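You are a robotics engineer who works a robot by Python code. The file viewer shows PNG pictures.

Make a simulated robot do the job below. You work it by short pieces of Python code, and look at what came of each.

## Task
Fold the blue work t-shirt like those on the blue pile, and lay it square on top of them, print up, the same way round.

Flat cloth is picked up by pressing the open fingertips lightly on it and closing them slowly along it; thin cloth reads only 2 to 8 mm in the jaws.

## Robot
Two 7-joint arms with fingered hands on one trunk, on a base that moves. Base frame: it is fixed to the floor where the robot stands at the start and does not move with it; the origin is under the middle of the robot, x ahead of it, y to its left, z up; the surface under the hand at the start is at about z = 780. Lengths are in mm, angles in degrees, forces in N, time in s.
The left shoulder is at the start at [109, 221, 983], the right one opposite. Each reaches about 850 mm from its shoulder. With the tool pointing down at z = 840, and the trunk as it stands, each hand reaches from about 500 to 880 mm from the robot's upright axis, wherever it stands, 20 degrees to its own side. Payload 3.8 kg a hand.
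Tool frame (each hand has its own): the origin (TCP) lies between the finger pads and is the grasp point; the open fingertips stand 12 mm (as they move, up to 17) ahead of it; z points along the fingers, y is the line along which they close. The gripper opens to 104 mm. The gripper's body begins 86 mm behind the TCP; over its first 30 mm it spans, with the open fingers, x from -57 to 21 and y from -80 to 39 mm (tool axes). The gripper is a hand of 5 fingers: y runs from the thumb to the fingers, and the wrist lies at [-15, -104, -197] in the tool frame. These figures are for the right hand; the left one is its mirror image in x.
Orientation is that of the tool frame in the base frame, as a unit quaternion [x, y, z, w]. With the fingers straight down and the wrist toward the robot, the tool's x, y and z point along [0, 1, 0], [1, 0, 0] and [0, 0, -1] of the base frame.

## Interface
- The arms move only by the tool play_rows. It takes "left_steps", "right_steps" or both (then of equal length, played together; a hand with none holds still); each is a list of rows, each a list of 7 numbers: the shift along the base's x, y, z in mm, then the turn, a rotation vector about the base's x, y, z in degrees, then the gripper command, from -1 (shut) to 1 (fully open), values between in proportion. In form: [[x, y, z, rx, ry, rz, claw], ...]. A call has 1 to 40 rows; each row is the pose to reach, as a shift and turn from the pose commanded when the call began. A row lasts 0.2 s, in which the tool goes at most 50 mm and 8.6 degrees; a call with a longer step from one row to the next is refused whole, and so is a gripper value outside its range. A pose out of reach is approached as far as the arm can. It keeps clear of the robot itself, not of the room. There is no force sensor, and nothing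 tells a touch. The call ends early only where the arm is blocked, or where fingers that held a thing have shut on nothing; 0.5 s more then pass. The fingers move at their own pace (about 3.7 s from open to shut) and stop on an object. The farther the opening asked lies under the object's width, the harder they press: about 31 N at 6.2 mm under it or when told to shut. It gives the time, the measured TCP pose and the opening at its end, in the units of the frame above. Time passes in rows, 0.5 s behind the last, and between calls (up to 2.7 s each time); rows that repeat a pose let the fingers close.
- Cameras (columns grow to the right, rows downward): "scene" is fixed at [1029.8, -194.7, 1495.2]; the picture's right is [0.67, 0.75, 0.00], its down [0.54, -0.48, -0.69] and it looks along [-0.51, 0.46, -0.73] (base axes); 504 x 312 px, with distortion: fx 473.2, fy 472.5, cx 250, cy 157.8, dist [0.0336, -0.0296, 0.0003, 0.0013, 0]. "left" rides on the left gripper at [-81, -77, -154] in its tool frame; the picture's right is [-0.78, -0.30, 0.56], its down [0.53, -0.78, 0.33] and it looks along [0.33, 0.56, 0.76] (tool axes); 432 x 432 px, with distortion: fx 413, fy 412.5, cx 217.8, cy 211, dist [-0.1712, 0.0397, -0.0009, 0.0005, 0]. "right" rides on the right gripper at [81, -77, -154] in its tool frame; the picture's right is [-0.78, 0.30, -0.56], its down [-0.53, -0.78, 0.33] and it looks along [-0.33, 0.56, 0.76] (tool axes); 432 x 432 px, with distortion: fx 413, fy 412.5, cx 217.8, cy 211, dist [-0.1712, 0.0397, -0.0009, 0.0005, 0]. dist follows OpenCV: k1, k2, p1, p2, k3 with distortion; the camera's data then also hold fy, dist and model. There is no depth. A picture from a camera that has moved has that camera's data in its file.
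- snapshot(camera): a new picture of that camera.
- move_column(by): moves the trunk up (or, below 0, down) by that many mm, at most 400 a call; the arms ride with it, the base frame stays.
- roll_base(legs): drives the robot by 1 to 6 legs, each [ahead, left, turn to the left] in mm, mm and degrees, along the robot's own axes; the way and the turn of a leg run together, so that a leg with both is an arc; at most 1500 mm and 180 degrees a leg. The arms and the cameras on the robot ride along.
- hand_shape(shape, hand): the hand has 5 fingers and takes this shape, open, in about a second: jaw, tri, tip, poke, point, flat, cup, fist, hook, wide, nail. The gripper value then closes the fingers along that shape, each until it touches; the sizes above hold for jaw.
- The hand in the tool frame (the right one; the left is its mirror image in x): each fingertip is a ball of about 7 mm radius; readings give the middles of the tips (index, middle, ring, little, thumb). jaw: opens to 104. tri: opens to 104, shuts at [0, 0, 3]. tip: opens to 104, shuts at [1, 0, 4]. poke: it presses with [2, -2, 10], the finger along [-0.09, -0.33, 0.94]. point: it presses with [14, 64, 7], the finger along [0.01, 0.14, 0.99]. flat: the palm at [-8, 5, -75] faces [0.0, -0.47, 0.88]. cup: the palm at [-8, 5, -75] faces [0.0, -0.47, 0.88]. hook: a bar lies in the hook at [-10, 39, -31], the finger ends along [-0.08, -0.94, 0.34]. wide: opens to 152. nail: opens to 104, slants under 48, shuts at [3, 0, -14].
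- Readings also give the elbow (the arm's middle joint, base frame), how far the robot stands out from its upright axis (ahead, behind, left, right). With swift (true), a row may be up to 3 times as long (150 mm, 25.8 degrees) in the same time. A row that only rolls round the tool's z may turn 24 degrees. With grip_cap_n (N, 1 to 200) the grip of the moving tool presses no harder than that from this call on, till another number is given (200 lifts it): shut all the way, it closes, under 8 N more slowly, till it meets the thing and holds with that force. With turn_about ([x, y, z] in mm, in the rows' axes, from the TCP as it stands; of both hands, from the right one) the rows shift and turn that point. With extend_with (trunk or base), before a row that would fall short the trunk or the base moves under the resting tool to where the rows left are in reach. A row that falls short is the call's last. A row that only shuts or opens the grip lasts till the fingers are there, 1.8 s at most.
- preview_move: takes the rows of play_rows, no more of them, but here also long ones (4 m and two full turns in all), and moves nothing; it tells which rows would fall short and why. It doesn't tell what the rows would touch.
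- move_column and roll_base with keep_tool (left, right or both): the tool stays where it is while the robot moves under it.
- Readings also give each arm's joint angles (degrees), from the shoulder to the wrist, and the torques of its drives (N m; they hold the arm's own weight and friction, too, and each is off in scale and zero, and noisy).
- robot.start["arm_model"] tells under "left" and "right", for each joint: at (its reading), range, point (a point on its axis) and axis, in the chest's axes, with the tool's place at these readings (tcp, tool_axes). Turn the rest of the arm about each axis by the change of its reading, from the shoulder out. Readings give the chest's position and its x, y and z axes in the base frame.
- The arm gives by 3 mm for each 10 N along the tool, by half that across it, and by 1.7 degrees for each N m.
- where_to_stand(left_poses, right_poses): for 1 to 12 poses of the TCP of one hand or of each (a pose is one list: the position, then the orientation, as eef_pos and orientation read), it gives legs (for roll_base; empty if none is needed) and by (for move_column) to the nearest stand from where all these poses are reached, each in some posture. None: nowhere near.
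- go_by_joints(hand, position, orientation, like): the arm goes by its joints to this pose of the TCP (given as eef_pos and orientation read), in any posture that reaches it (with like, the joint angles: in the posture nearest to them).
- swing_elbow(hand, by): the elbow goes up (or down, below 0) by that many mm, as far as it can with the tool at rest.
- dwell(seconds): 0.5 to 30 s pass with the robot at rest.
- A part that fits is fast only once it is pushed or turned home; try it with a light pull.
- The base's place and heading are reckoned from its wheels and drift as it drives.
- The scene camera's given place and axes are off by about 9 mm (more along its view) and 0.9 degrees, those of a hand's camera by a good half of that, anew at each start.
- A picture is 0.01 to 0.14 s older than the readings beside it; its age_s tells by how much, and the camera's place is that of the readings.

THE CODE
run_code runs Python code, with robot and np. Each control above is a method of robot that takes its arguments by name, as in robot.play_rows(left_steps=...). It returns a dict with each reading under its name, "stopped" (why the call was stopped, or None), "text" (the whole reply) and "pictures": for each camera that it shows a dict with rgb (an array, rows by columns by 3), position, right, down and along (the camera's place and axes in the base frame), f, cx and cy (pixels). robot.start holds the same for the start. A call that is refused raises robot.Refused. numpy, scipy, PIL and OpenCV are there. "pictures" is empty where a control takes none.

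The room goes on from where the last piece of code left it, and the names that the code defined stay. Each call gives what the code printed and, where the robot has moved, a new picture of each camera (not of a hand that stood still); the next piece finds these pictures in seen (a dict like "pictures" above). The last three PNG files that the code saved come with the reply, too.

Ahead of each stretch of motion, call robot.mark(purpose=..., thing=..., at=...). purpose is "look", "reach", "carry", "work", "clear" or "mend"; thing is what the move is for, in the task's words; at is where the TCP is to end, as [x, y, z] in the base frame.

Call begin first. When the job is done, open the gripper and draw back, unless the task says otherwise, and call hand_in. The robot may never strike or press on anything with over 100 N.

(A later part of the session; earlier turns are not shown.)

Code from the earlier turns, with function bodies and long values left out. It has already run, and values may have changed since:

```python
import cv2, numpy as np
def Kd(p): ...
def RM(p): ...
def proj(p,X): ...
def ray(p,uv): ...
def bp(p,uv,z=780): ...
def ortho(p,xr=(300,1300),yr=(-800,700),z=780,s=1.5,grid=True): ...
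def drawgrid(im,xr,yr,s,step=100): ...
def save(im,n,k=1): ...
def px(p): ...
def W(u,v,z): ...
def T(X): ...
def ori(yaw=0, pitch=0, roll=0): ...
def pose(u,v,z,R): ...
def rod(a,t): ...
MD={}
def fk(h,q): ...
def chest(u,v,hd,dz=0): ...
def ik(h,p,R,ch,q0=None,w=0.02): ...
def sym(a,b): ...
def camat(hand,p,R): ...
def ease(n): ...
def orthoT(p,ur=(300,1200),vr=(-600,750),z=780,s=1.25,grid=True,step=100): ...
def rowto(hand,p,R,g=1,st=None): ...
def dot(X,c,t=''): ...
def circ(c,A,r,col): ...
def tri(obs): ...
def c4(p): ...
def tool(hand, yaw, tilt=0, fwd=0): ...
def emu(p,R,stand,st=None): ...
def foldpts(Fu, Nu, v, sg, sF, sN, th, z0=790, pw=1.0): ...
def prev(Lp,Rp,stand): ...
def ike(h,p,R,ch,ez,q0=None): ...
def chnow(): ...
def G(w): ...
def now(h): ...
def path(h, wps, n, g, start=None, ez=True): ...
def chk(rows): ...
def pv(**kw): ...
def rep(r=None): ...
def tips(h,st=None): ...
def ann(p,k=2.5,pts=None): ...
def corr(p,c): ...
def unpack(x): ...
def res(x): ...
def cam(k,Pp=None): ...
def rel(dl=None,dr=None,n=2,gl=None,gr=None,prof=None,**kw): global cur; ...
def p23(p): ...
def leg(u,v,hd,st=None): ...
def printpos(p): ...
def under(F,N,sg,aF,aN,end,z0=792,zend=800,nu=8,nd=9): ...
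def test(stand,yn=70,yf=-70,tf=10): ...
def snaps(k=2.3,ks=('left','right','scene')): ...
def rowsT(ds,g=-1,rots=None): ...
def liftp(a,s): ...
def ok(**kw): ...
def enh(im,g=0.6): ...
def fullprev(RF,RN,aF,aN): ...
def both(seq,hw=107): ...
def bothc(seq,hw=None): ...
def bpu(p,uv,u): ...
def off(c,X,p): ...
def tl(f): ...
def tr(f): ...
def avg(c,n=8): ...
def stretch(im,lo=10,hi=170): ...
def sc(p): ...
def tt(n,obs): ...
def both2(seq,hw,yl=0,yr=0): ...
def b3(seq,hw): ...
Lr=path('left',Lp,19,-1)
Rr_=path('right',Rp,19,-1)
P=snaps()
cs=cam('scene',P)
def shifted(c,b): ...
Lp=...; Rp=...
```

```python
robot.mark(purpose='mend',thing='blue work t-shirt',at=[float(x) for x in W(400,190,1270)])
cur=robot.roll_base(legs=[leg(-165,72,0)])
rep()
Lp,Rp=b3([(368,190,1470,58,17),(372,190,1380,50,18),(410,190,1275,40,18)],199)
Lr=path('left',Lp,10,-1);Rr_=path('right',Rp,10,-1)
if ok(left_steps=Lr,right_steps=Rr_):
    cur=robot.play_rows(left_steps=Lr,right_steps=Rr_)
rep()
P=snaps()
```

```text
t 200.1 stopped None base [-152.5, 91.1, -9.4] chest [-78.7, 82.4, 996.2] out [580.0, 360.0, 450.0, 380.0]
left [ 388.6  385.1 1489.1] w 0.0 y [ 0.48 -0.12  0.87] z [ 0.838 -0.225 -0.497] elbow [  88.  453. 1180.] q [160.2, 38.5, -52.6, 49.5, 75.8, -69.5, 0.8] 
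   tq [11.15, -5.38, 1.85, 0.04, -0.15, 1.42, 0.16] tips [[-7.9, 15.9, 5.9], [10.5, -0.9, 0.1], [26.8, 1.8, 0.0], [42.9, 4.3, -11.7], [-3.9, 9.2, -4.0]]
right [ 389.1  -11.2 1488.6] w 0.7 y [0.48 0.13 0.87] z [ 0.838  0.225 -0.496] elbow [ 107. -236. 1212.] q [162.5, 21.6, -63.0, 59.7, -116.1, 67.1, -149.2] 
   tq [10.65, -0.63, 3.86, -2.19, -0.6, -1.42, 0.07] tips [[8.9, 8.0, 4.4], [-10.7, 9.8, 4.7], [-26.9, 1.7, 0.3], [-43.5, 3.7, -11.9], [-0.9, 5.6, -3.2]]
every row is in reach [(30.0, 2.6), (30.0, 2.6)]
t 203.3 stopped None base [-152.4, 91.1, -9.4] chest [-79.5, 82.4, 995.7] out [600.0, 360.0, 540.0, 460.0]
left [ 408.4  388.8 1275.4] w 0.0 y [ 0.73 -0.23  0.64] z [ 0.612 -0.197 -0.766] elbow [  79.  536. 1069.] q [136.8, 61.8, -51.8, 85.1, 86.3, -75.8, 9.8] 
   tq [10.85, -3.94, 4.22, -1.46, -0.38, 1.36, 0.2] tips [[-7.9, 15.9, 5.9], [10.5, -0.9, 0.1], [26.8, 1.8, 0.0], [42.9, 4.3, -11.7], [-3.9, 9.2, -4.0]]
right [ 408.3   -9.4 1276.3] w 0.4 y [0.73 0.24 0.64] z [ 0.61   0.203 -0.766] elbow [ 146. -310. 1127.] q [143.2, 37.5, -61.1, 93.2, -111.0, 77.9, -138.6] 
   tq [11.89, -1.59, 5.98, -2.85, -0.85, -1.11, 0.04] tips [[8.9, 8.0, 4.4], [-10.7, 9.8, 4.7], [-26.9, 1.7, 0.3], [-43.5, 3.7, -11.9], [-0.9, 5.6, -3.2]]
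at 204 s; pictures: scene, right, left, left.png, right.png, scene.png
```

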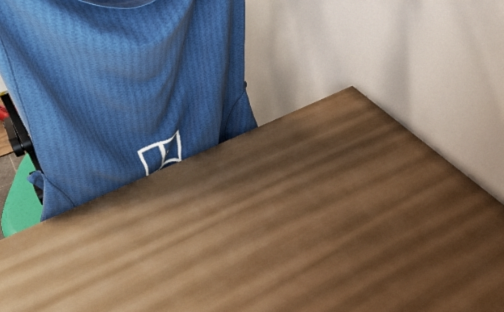

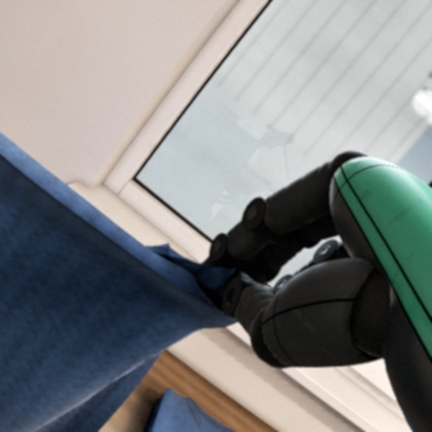

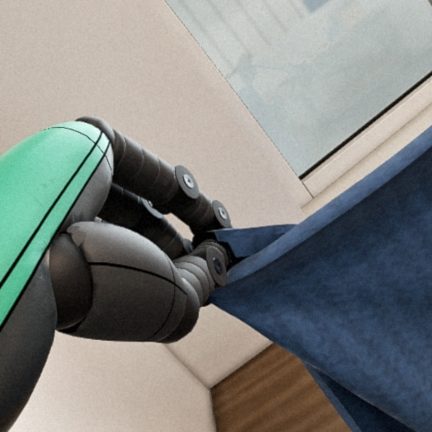

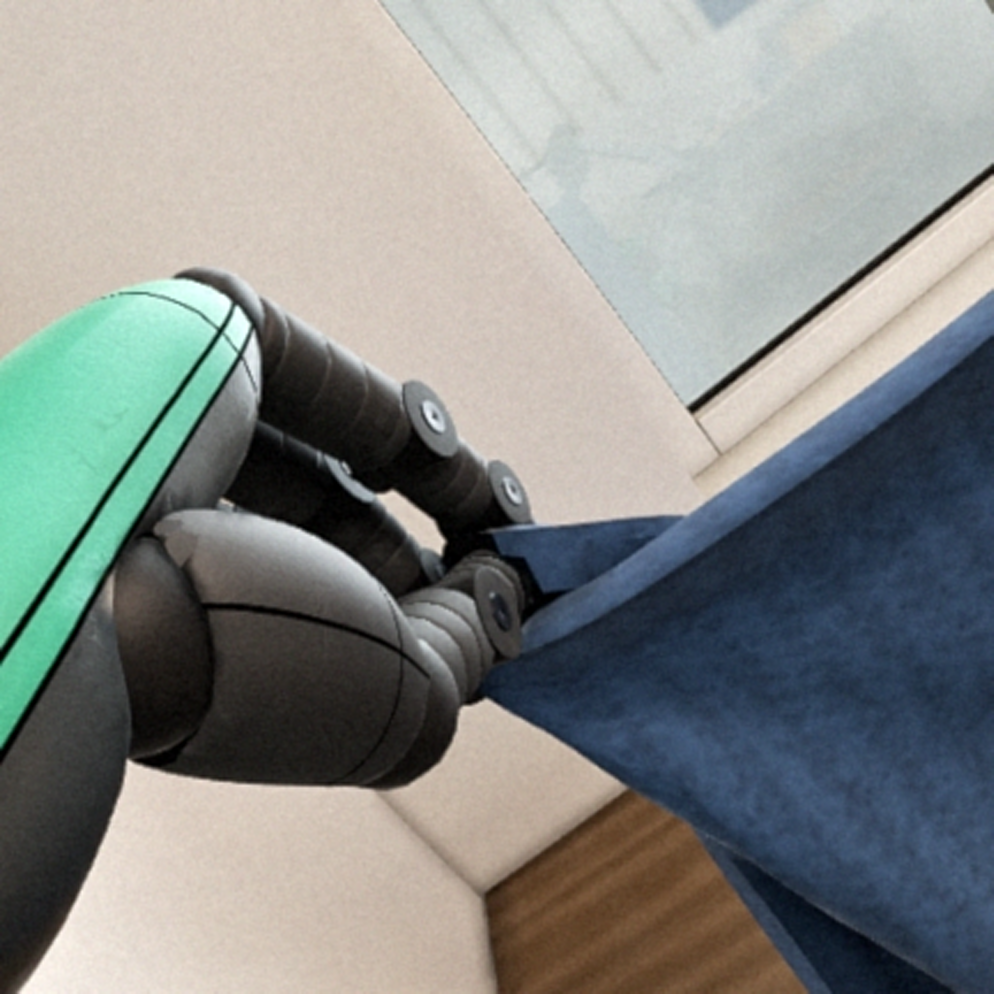

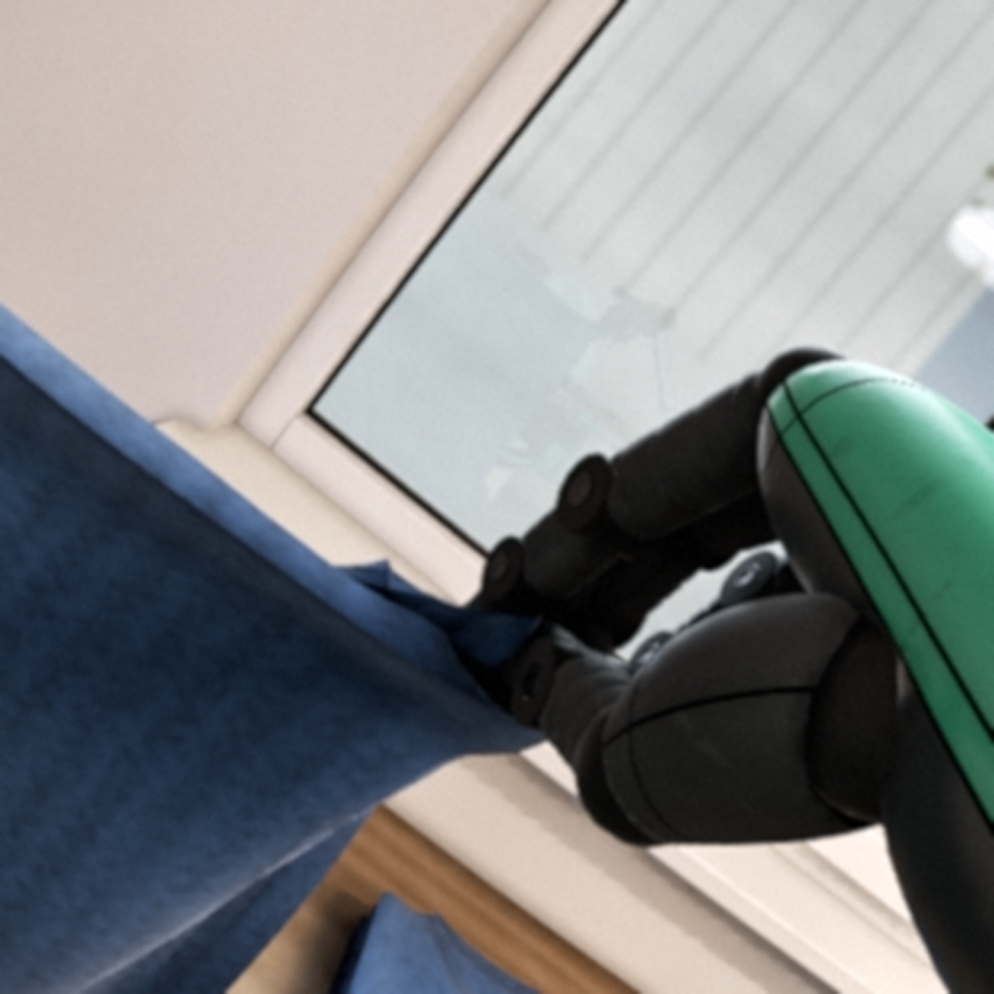

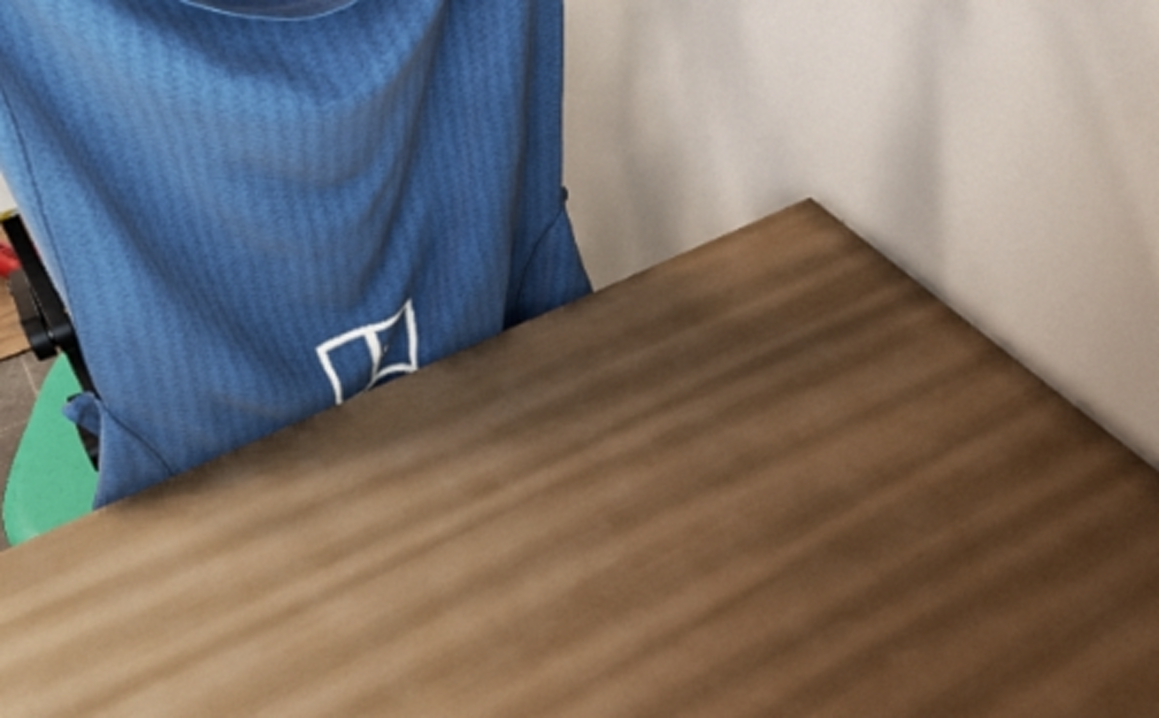

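```python
cl,cr=cam('left',P),cam('right',P)
tt('glass corner',[(cl,p23((692,410))),(cr,p23((308,410)))])
Lp,Rp=b3([(490,192,1190,34,12)],198)
Lr=path('left',Lp,6,-1);Rr_=path('right',Rp,6,-1)
assert ok(left_steps=Lr,right_steps=Rr_)
robot.mark(purpose='mend',thing='blue work t-shirt',at=[float(x) for x in W(1060,195,815)])
cur=robot.play_rows(left_steps=Lr,right_steps=Rr_)
rep()
if not cur['stopped']:
    cur=robot.roll_base(legs=[leg(160,78,0)])
rep()
P=snaps()
```

```text
glass corner [1185.9  197.5 1056.7] [[-0.6, -0.7], [-0.6, 0.7]]
every row is in reach [(24.0, 1.7), (24.0, 1.7)]
t 206.1 stopped None base [-152.4, 91.1, -9.4] chest [-79.6, 82.2, 997.2] out [690.0, 360.0, 530.0, 440.0]
left [ 490.5  389.2 1189.9] w 0.4 y [ 0.81 -0.17  0.56] z [ 0.548 -0.117 -0.828] elbow [  98.  531. 1050.] q [128.6, 60.4, -58.3, 84.9, 78.9, -68.6, 13.2] 
   tq [13.48, -1.49, 5.53, -1.03, -0.51, 1.25, 0.23] tips [[-7.9, 15.9, 5.9], [10.5, -0.9, 0.1], [26.8, 1.8, 0.0], [42.9, 4.3, -11.7], [-3.9, 9.2, -4.0]]
right [ 490.5   -6.9 1189.9] w 0.4 y [0.81 0.17 0.56] z [ 0.551  0.112 -0.827] elbow [ 171. -296. 1103.] q [135.8, 34.7, -68.7, 90.1, -119.0, 74.5, -135.0] 
   tq [14.14, -1.1, 6.6, -1.87, -0.94, -0.95, 0.07] tips [[8.9, 8.0, 4.4], [-10.7, 9.8, 4.7], [-26.9, 1.7, 0.3], [-43.5, 3.7, -11.9], [-0.9, 5.6, -3.2]]
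t 209.7 stopped None base [165.1, 61.3, -9.2] chest [240.7, 43.8, 997.2] out [690.0, 360.0, 530.0, 440.0]
left [ 812.5  403.9 1190.7] w 0.4 y [ 0.81 -0.17  0.56] z [ 0.55  -0.117 -0.827] elbow [ 421.  545. 1050.] q [128.5, 60.4, -58.3, 84.9, 78.9, -68.6, 13.1] 
   tq [12.19, -1.89, 5.49, -0.91, -0.46, 1.31, 0.23] tips [[-7.9, 15.9, 5.9], [10.5, -0.9, 0.1], [26.8, 1.8, 0.0], [42.9, 4.3, -11.7], [-3.9, 9.2, -4.0]]
right [ 812.4    7.5 1190.3] w 0.4 y [0.81 0.17 0.56] z [ 0.55   0.11  -0.828] elbow [ 495. -282. 1103.] q [135.8, 34.7, -68.7, 90.2, -119.0, 74.5, -134.9] 
   tq [13.6, -0.33, 6.65, -1.97, -0.97, -0.98, 0.05] tips [[8.9, 8.0, 4.4], [-10.7, 9.8, 4.7], [-26.9, 1.7, 0.3], [-43.5, 3.7, -11.9], [-0.9, 5.6, -3.2]]
at 211 s; pictures: scene, right, left, left.png, right.png, scene.png
```

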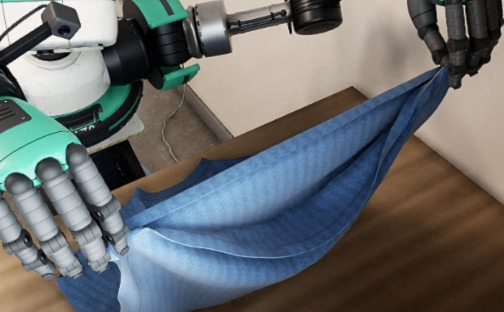

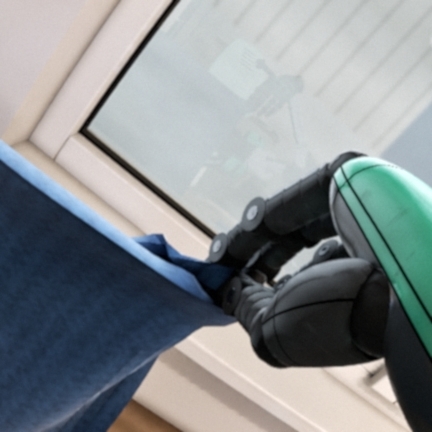

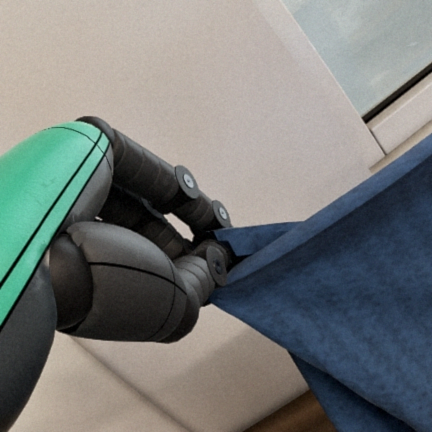

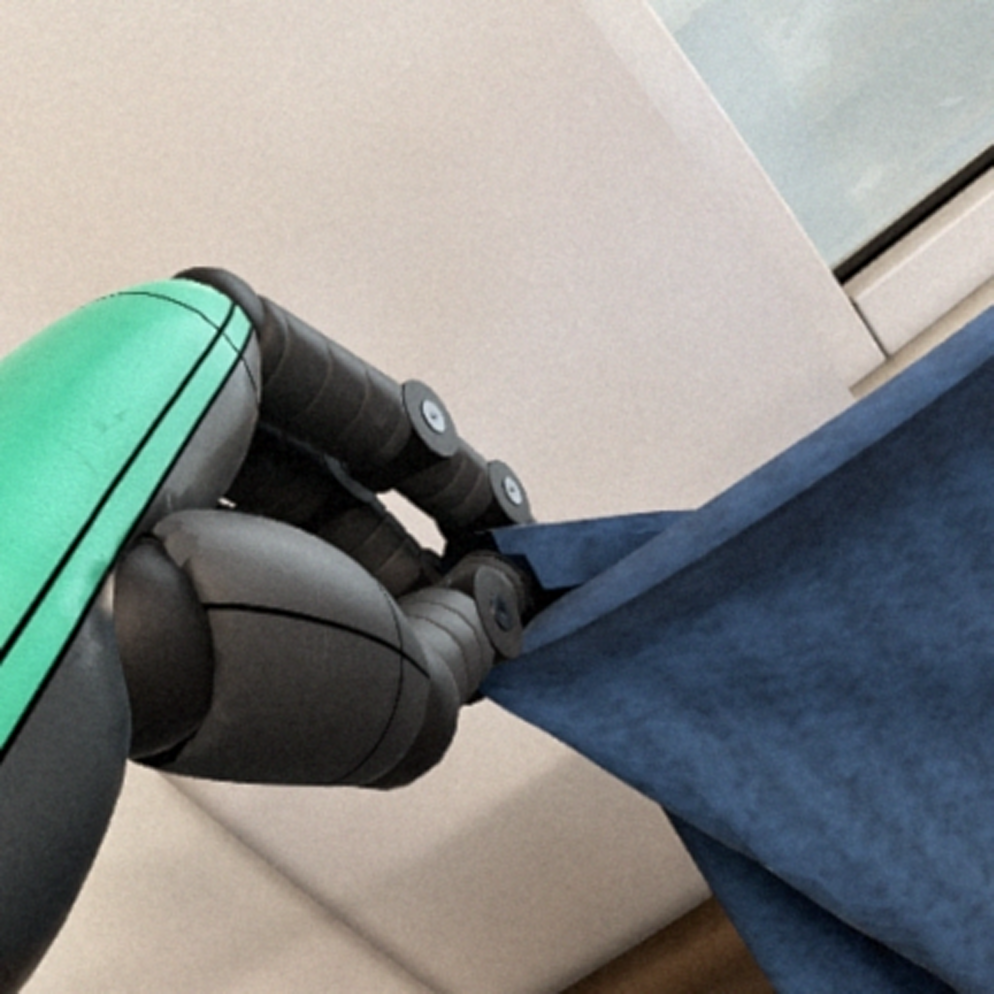

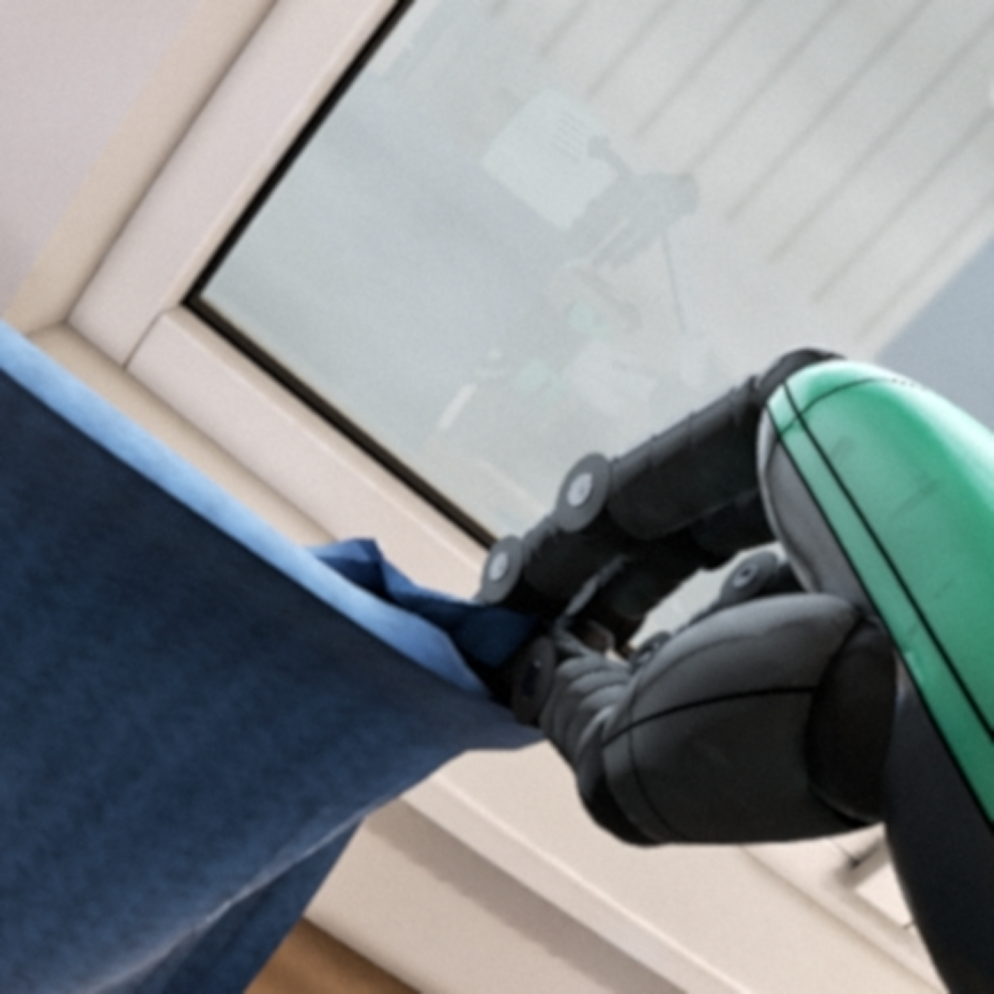

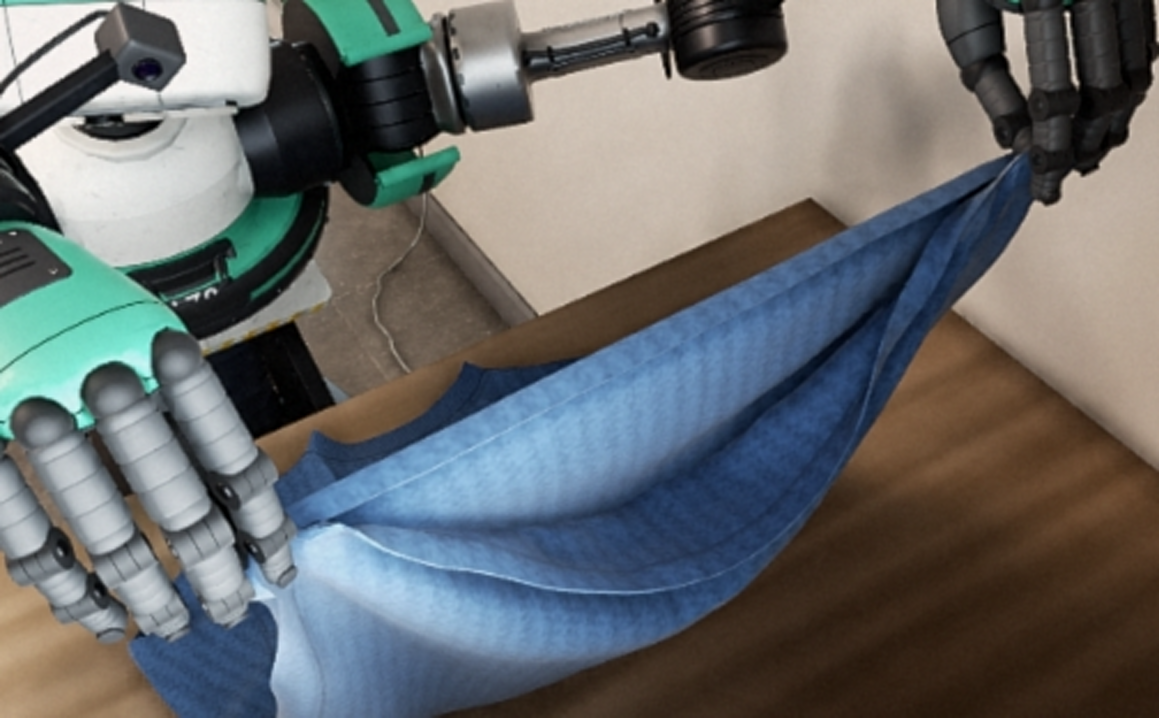

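```python
cs=cam('scene',P)
print(T(bp(cs,p23([(467,362),(315,432),(130,640)]),783)).round(0))
Lp,Rp=b3([(880,204,1080,34,11),(955,203,983,34,10),(1022,202,885,34,9),(1058,202,822,33,8)],198)
Lr=path('left',Lp,17,-1);Rr_=path('right',Rp,17,-1)
if ok(left_steps=Lr,right_steps=Rr_):
    cur=robot.play_rows(left_steps=Lr,right_steps=Rr_)
rep()
P=snaps()
```

```text
[[426. 273. 783.]
 [427. 124. 783.]
 [536. -70. 783.]]
every row is in reach [(33.0, 0.4), (33.0, 0.4)]
t 215.1 stopped None base [165.0, 61.3, -9.2] chest [240.8, 44.0, 997.8] out [930.0, 360.0, 420.0, 360.0]
left [1058.3  400.7  821.3] w 0.4 y [ 0.83 -0.12  0.54] z [ 0.539 -0.071 -0.839] elbow [540. 403. 942.] q [98.4, 24.9, -60.4, 25.8, 88.1, -22.8, -26.8] 
   tq [20.36, 1.63, 3.0, 2.39, 0.09, 1.09, 0.22] tips [[-7.9, 15.9, 5.9], [10.5, -0.9, 0.1], [26.8, 1.8, 0.0], [42.9, 4.3, -11.7], [-3.7, 9.9, -3.5]]
right [1057.9    5.1  821.8] w 0.4 y [0.83 0.12 0.55] z [ 0.542  0.077 -0.837] elbow [ 559. -154.  951.] q [103.3, 8.8, -84.2, 34.8, -142.8, 24.2, -131.3] 
   tq [20.37, -0.21, 4.43, 0.25, -0.47, -0.84, 0.09] tips [[8.9, 8.0, 4.4], [-11.0, 11.3, 5.6], [-26.9, 1.7, 0.3], [-43.5, 3.7, -11.9], [-0.9, 5.6, -3.2]]
at 217 s; pictures: scene, right, left, left.png, right.png, scene.png
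```

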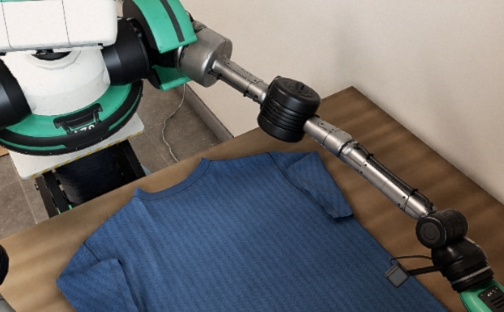

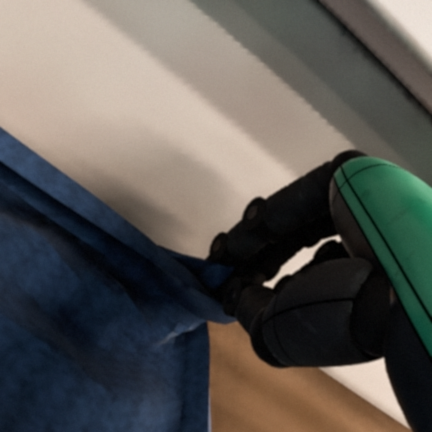

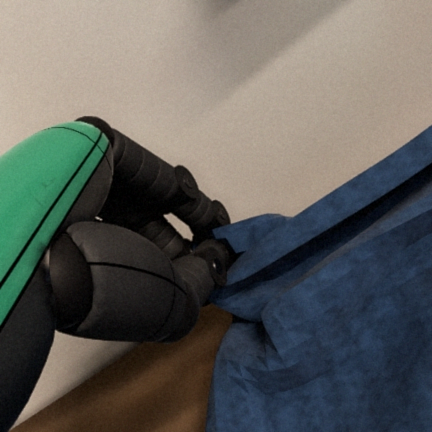

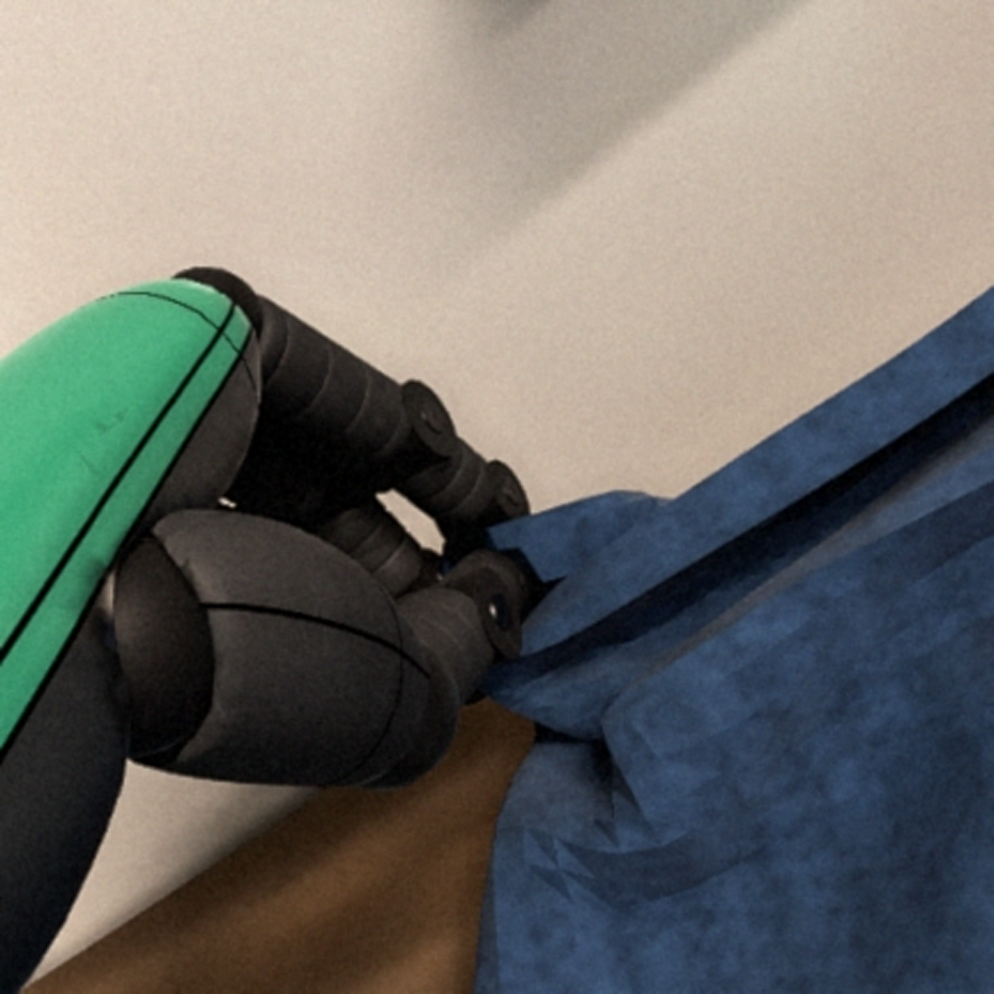

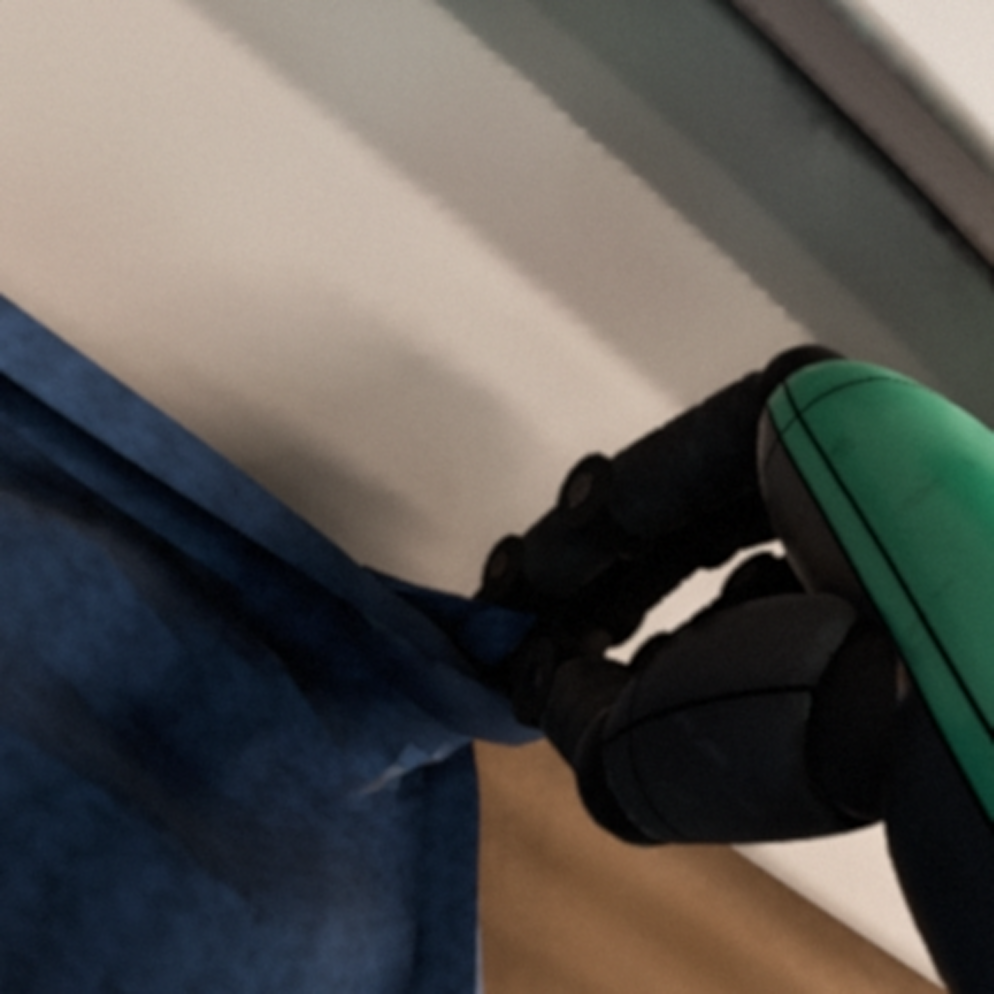

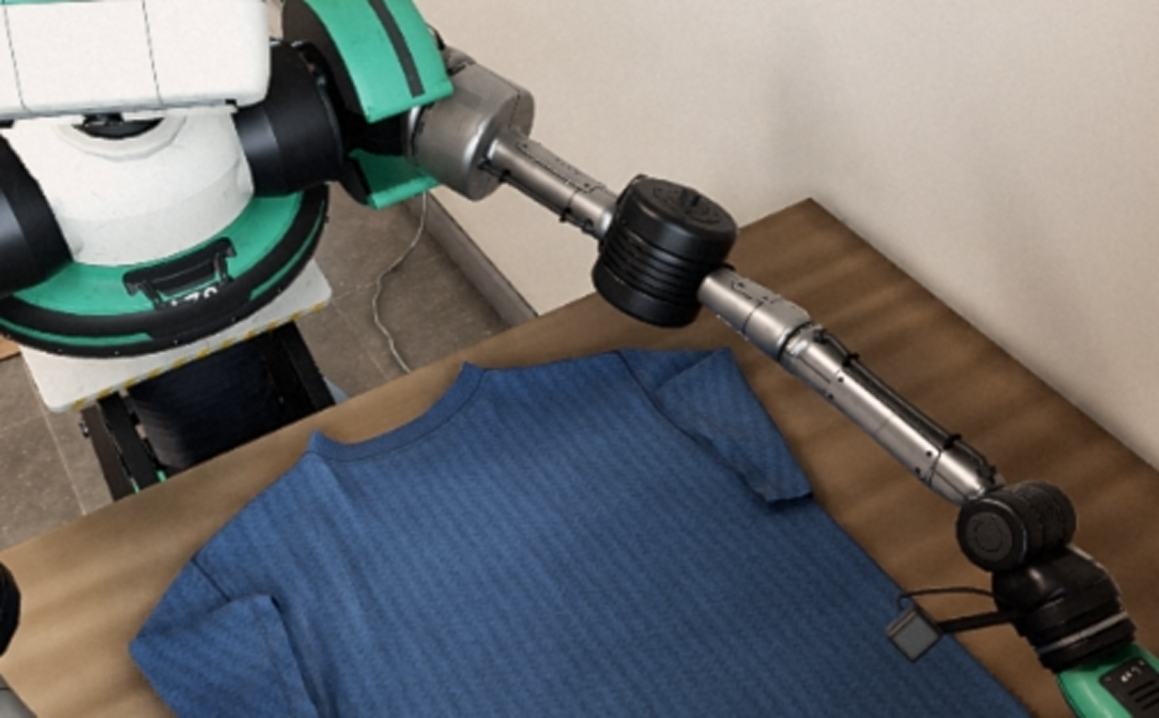

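```python
A={'scene':avg('scene',6),'left':avg('left',3),'right':avg('right',3)}
save(stretch(orthoT(cam('scene',A),(380,1130),(-150,560),z=784,s=0.7,step=50),0,170),'a.png')
o=[orthoT(cam(k,A),(880,1130),(-80,480),z=786,s=0.7,step=50) for k in ('left','right')]
save(stretch(np.vstack(o),0,130),'b.png')
```

```text
at 217 s; pictures: a.png, b.png
```

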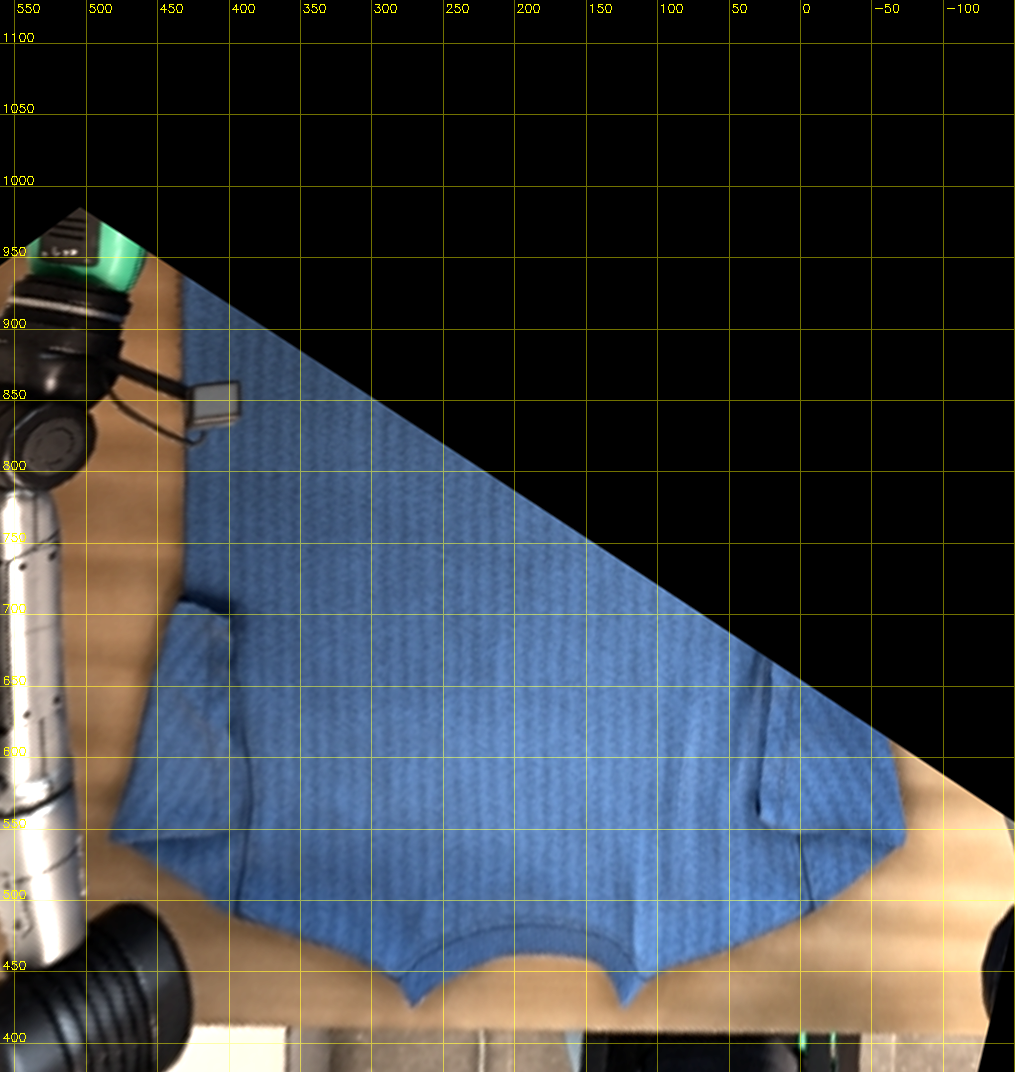

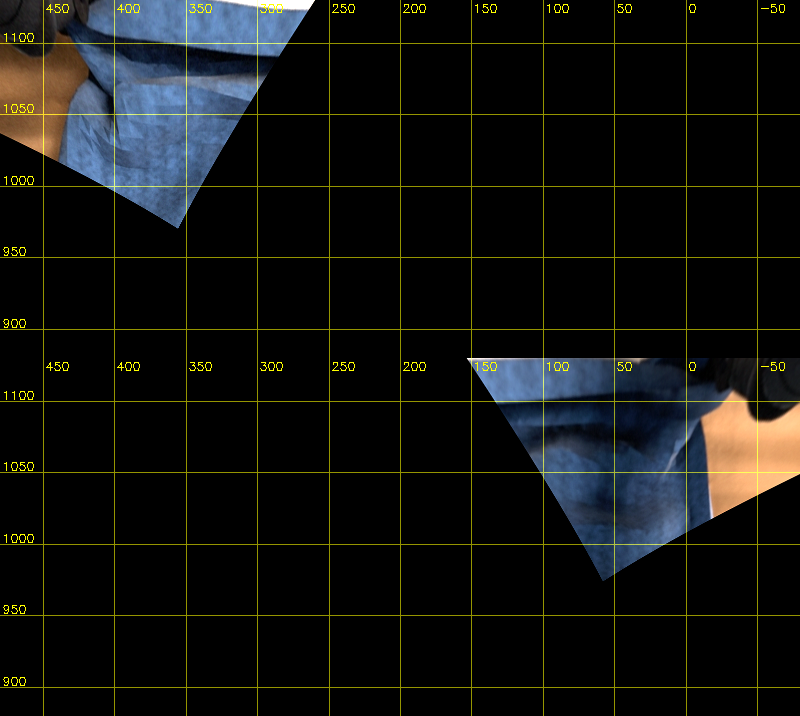

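```python
cr=cam('right',A);cl=cam('left',A)
print('wall/table',T(bp(cl,p23([(30,990),(300,800)]),780)).round(0),T(bp(cr,p23([(740,850),(940,985)]),780)).round(0))
for uw in (1115,1125):
    j=bpu(cr,p23([(730,0),(994,272)]),uw);print(j.round(0),T(bp(cr,p23([(832,0),(994,152)]),j[:,2].mean())).round(0))
def b4(seq):
    return [(W(u,vl,z),tool('left',-y,0,f)) for u,vl,vr,z,f,y in seq],[(W(u,vr,z),tool('right',y,0,f)) for u,vl,vr,z,f,y in seq]
Lp,Rp=b4([(1046,388,18,868,35,11),(1040,335,60,892,36,15),(1042,280,112,862,35,20),(1048,250,140,822,33,23)])
Lr=path('left',Lp,14,-1);Rr_=path('right',Rp,14,-1)
print(ok(left_steps=Lr,right_steps=Rr_))
```

```text
wall/table [[1120.  648.  780.]
 [1126.  510.  780.]] [[1126. -118.  780.]
 [1124. -223.  780.]]
[[1115.   54.  949.]
 [1115.  -31.  947.]] [[1054.   47.  948.]
 [1048.   14.  948.]]
[[1125.   54.  951.]
 [1125.  -36.  949.]] [[1061.   46.  950.]
 [1055.   11.  950.]]
right hand would fall short: row 12, 13, 14 (row 12: joint 7 at its end (1 is at the shoulder); short by 8.0 mm and 1.0 degrees; the last pose is in reach with the trunk moved by -50.0 mm; with extend_with the robot looks for a place from which the rows are in reach) [(22.0, 1.6), (20.0, 1.5)]
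False
at 217 s; pictures: scene
```

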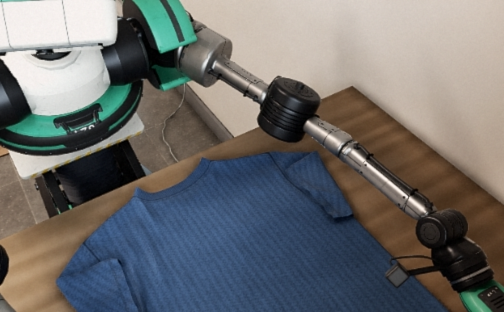

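```python
def b5(seq):
    return [(W(u,vl,z),tool('left',-yl,0,f)) for u,vl,vr,z,f,yl,yr in seq],[(W(u,vr,z),tool('right',yr,0,f)) for u,vl,vr,z,f,yl,yr in seq]
Lp,Rp=b5([(1030,388,18,858,35,12,9),(1014,335,60,882,35,18,10),(1024,280,112,856,34,24,11),(1040,248,138,820,32,28,12)])
Lr=path('left',Lp,14,-1);Rr_=path('right',Rp,14,-1)
print(ok(left_steps=Lr,right_steps=Rr_))
for (p,R),s in((Lp[-1],-1),(Rp[-1],1)):
    print(T(p+R.apply([[s*81,-77,-154],[s*24,40,-50],[s*24,39,-100],[-s*15,-104,-197]])).round(0))
```

```text
right hand would fall short: row 14 (row 14: the arm is stretched; short by 9.0 mm and 0.0 degrees; the last pose is in reach with the trunk moved by -50.0 mm; with extend_with the robot looks for a place from which the rows are in reach) [(22.0, 1.9), (20.0, 0.7)]
False
[[ 872.  245.  910.]
 [1035.  223.  884.]
 [1011.  236.  925.]
 [ 877.  352.  932.]]
[[ 879.  187.  910.]
 [1042.  163.  884.]
 [1016.  157.  925.]
 [ 855.   83.  932.]]
at 217 s; pictures: scene
```

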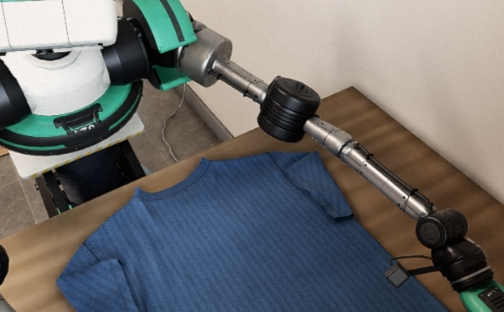

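```python
print(T([cur['robot x, y, heading'][0],cur['robot x, y, heading'][1],0]))
print(MD['right']['rng'],MD['left']['rng'])
for st in [(185,88,0),(195,88,0),(190,105,0)]:
  for f,yr,ue in [(35,10,1070),(35,6,1070),(32,8,1062),(38,8,1075)]:
    Lp,Rp=b5([(1030,388,18,858,35,12,9),(1014,335,60,882,35,18,9),(1030,280,112,852,f,26,yr),(ue,246,134,815,f,32,yr)])
    print(st,f,yr,ue,prev(Lp,Rp,st)[:300])
```

```text
[152.92487897  87.1588859    0.        ]
[[ -66.  170.]
 [ -23.  147.]
 [-147.  147.]
 [   2.  144.]
 [-164.  164.]
 [-115.  115.]
 [-172.  172.]] [[ -66.  170.]
 [ -23.  147.]
 [-147.  147.]
 [   2.  144.]
 [-164.  164.]
 [-115.  115.]
 [-172.  172.]]
(185, 88, 0) 35 10 1070 every row is in reach
(185, 88, 0) 35 6 1070 every row is in reach
(185, 88, 0) 32 8 1062 every row is in reach
(185, 88, 0) 38 8 1075 every row is in reach
(195, 88, 0) 35 10 1070 every row is in reach
(195, 88, 0) 35 6 1070 every row is in reach
(195, 88, 0) 32 8 1062 every row is in reach
(195, 88, 0) 38 8 1075 every row is in reach
(190, 105, 0) 35 10 1070 every row is in reach
(190, 105, 0) 35 6 1070 every row is in reach
(190, 105, 0) 32 8 1062 every row is in reach
(190, 105, 0) 38 8 1075 every row is in reach
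at 217 s; pictures: scene
```

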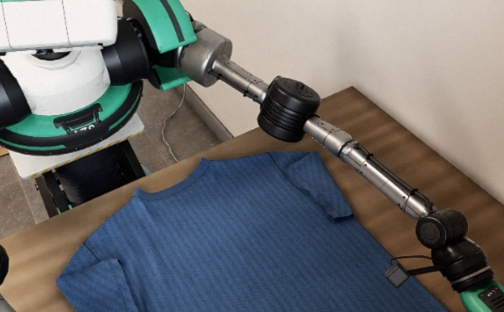

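```python
Lp,Rp=b5([(1030,388,18,856,36,12,9),(1012,335,60,880,36,19,9),(1016,285,105,858,36,27,9),(1020,250,132,828,36,32,9)])
Lr=path('left',Lp,14,-1);Rr_=path('right',Rp,14,-1)
if ok(left_steps=Lr,right_steps=Rr_):
    robot.mark(purpose='work',thing='blue work t-shirt, hem corners',at=[float(x) for x in W(1070,190,814)])
    cur=robot.play_rows(left_steps=Lr,right_steps=Rr_)
rep()
P=snaps()
```

```text
every row is in reach [(21.0, 2.6), (19.0, 0.9)]
t 220.3 stopped None base [165.0, 61.3, -9.2] chest [241.1, 43.8, 997.0] out [890.0, 360.0, 400.0, 360.0]
left [1020.   249.1  827.9] w 0.4 y [ 0.69 -0.42  0.59] z [ 0.498 -0.317 -0.807] elbow [531. 410. 911.] q [91.6, 26.2, -55.3, 44.7, 101.3, -29.8, -43.4] 
   tq [20.58, 1.8, 4.69, 2.85, 0.29, 0.87, 0.23] tips [[-7.9, 15.9, 5.9], [10.5, -0.9, 0.1], [26.8, 1.8, 0.0], [42.9, 4.3, -11.7], [-3.7, 9.9, -3.5]]
right [1019.9  132.3  827.3] w 0.4 y [0.8  0.12 0.59] z [ 0.581  0.091 -0.809] elbow [ 558. -106.  960.] q [106.3, -0.5, -94.4, 40.5, -157.3, 33.4, -105.4] 
   tq [19.32, -0.48, 5.39, -0.74, -0.6, -0.49, 0.06] tips [[8.9, 8.0, 4.4], [-11.8, 10.8, 4.7], [-26.9, 1.7, 0.3], [-43.5, 3.7, -11.9], [-0.9, 5.6, -3.2]]
at 220 s; pictures: scene, right, left, left.png, right.png, scene.png
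```

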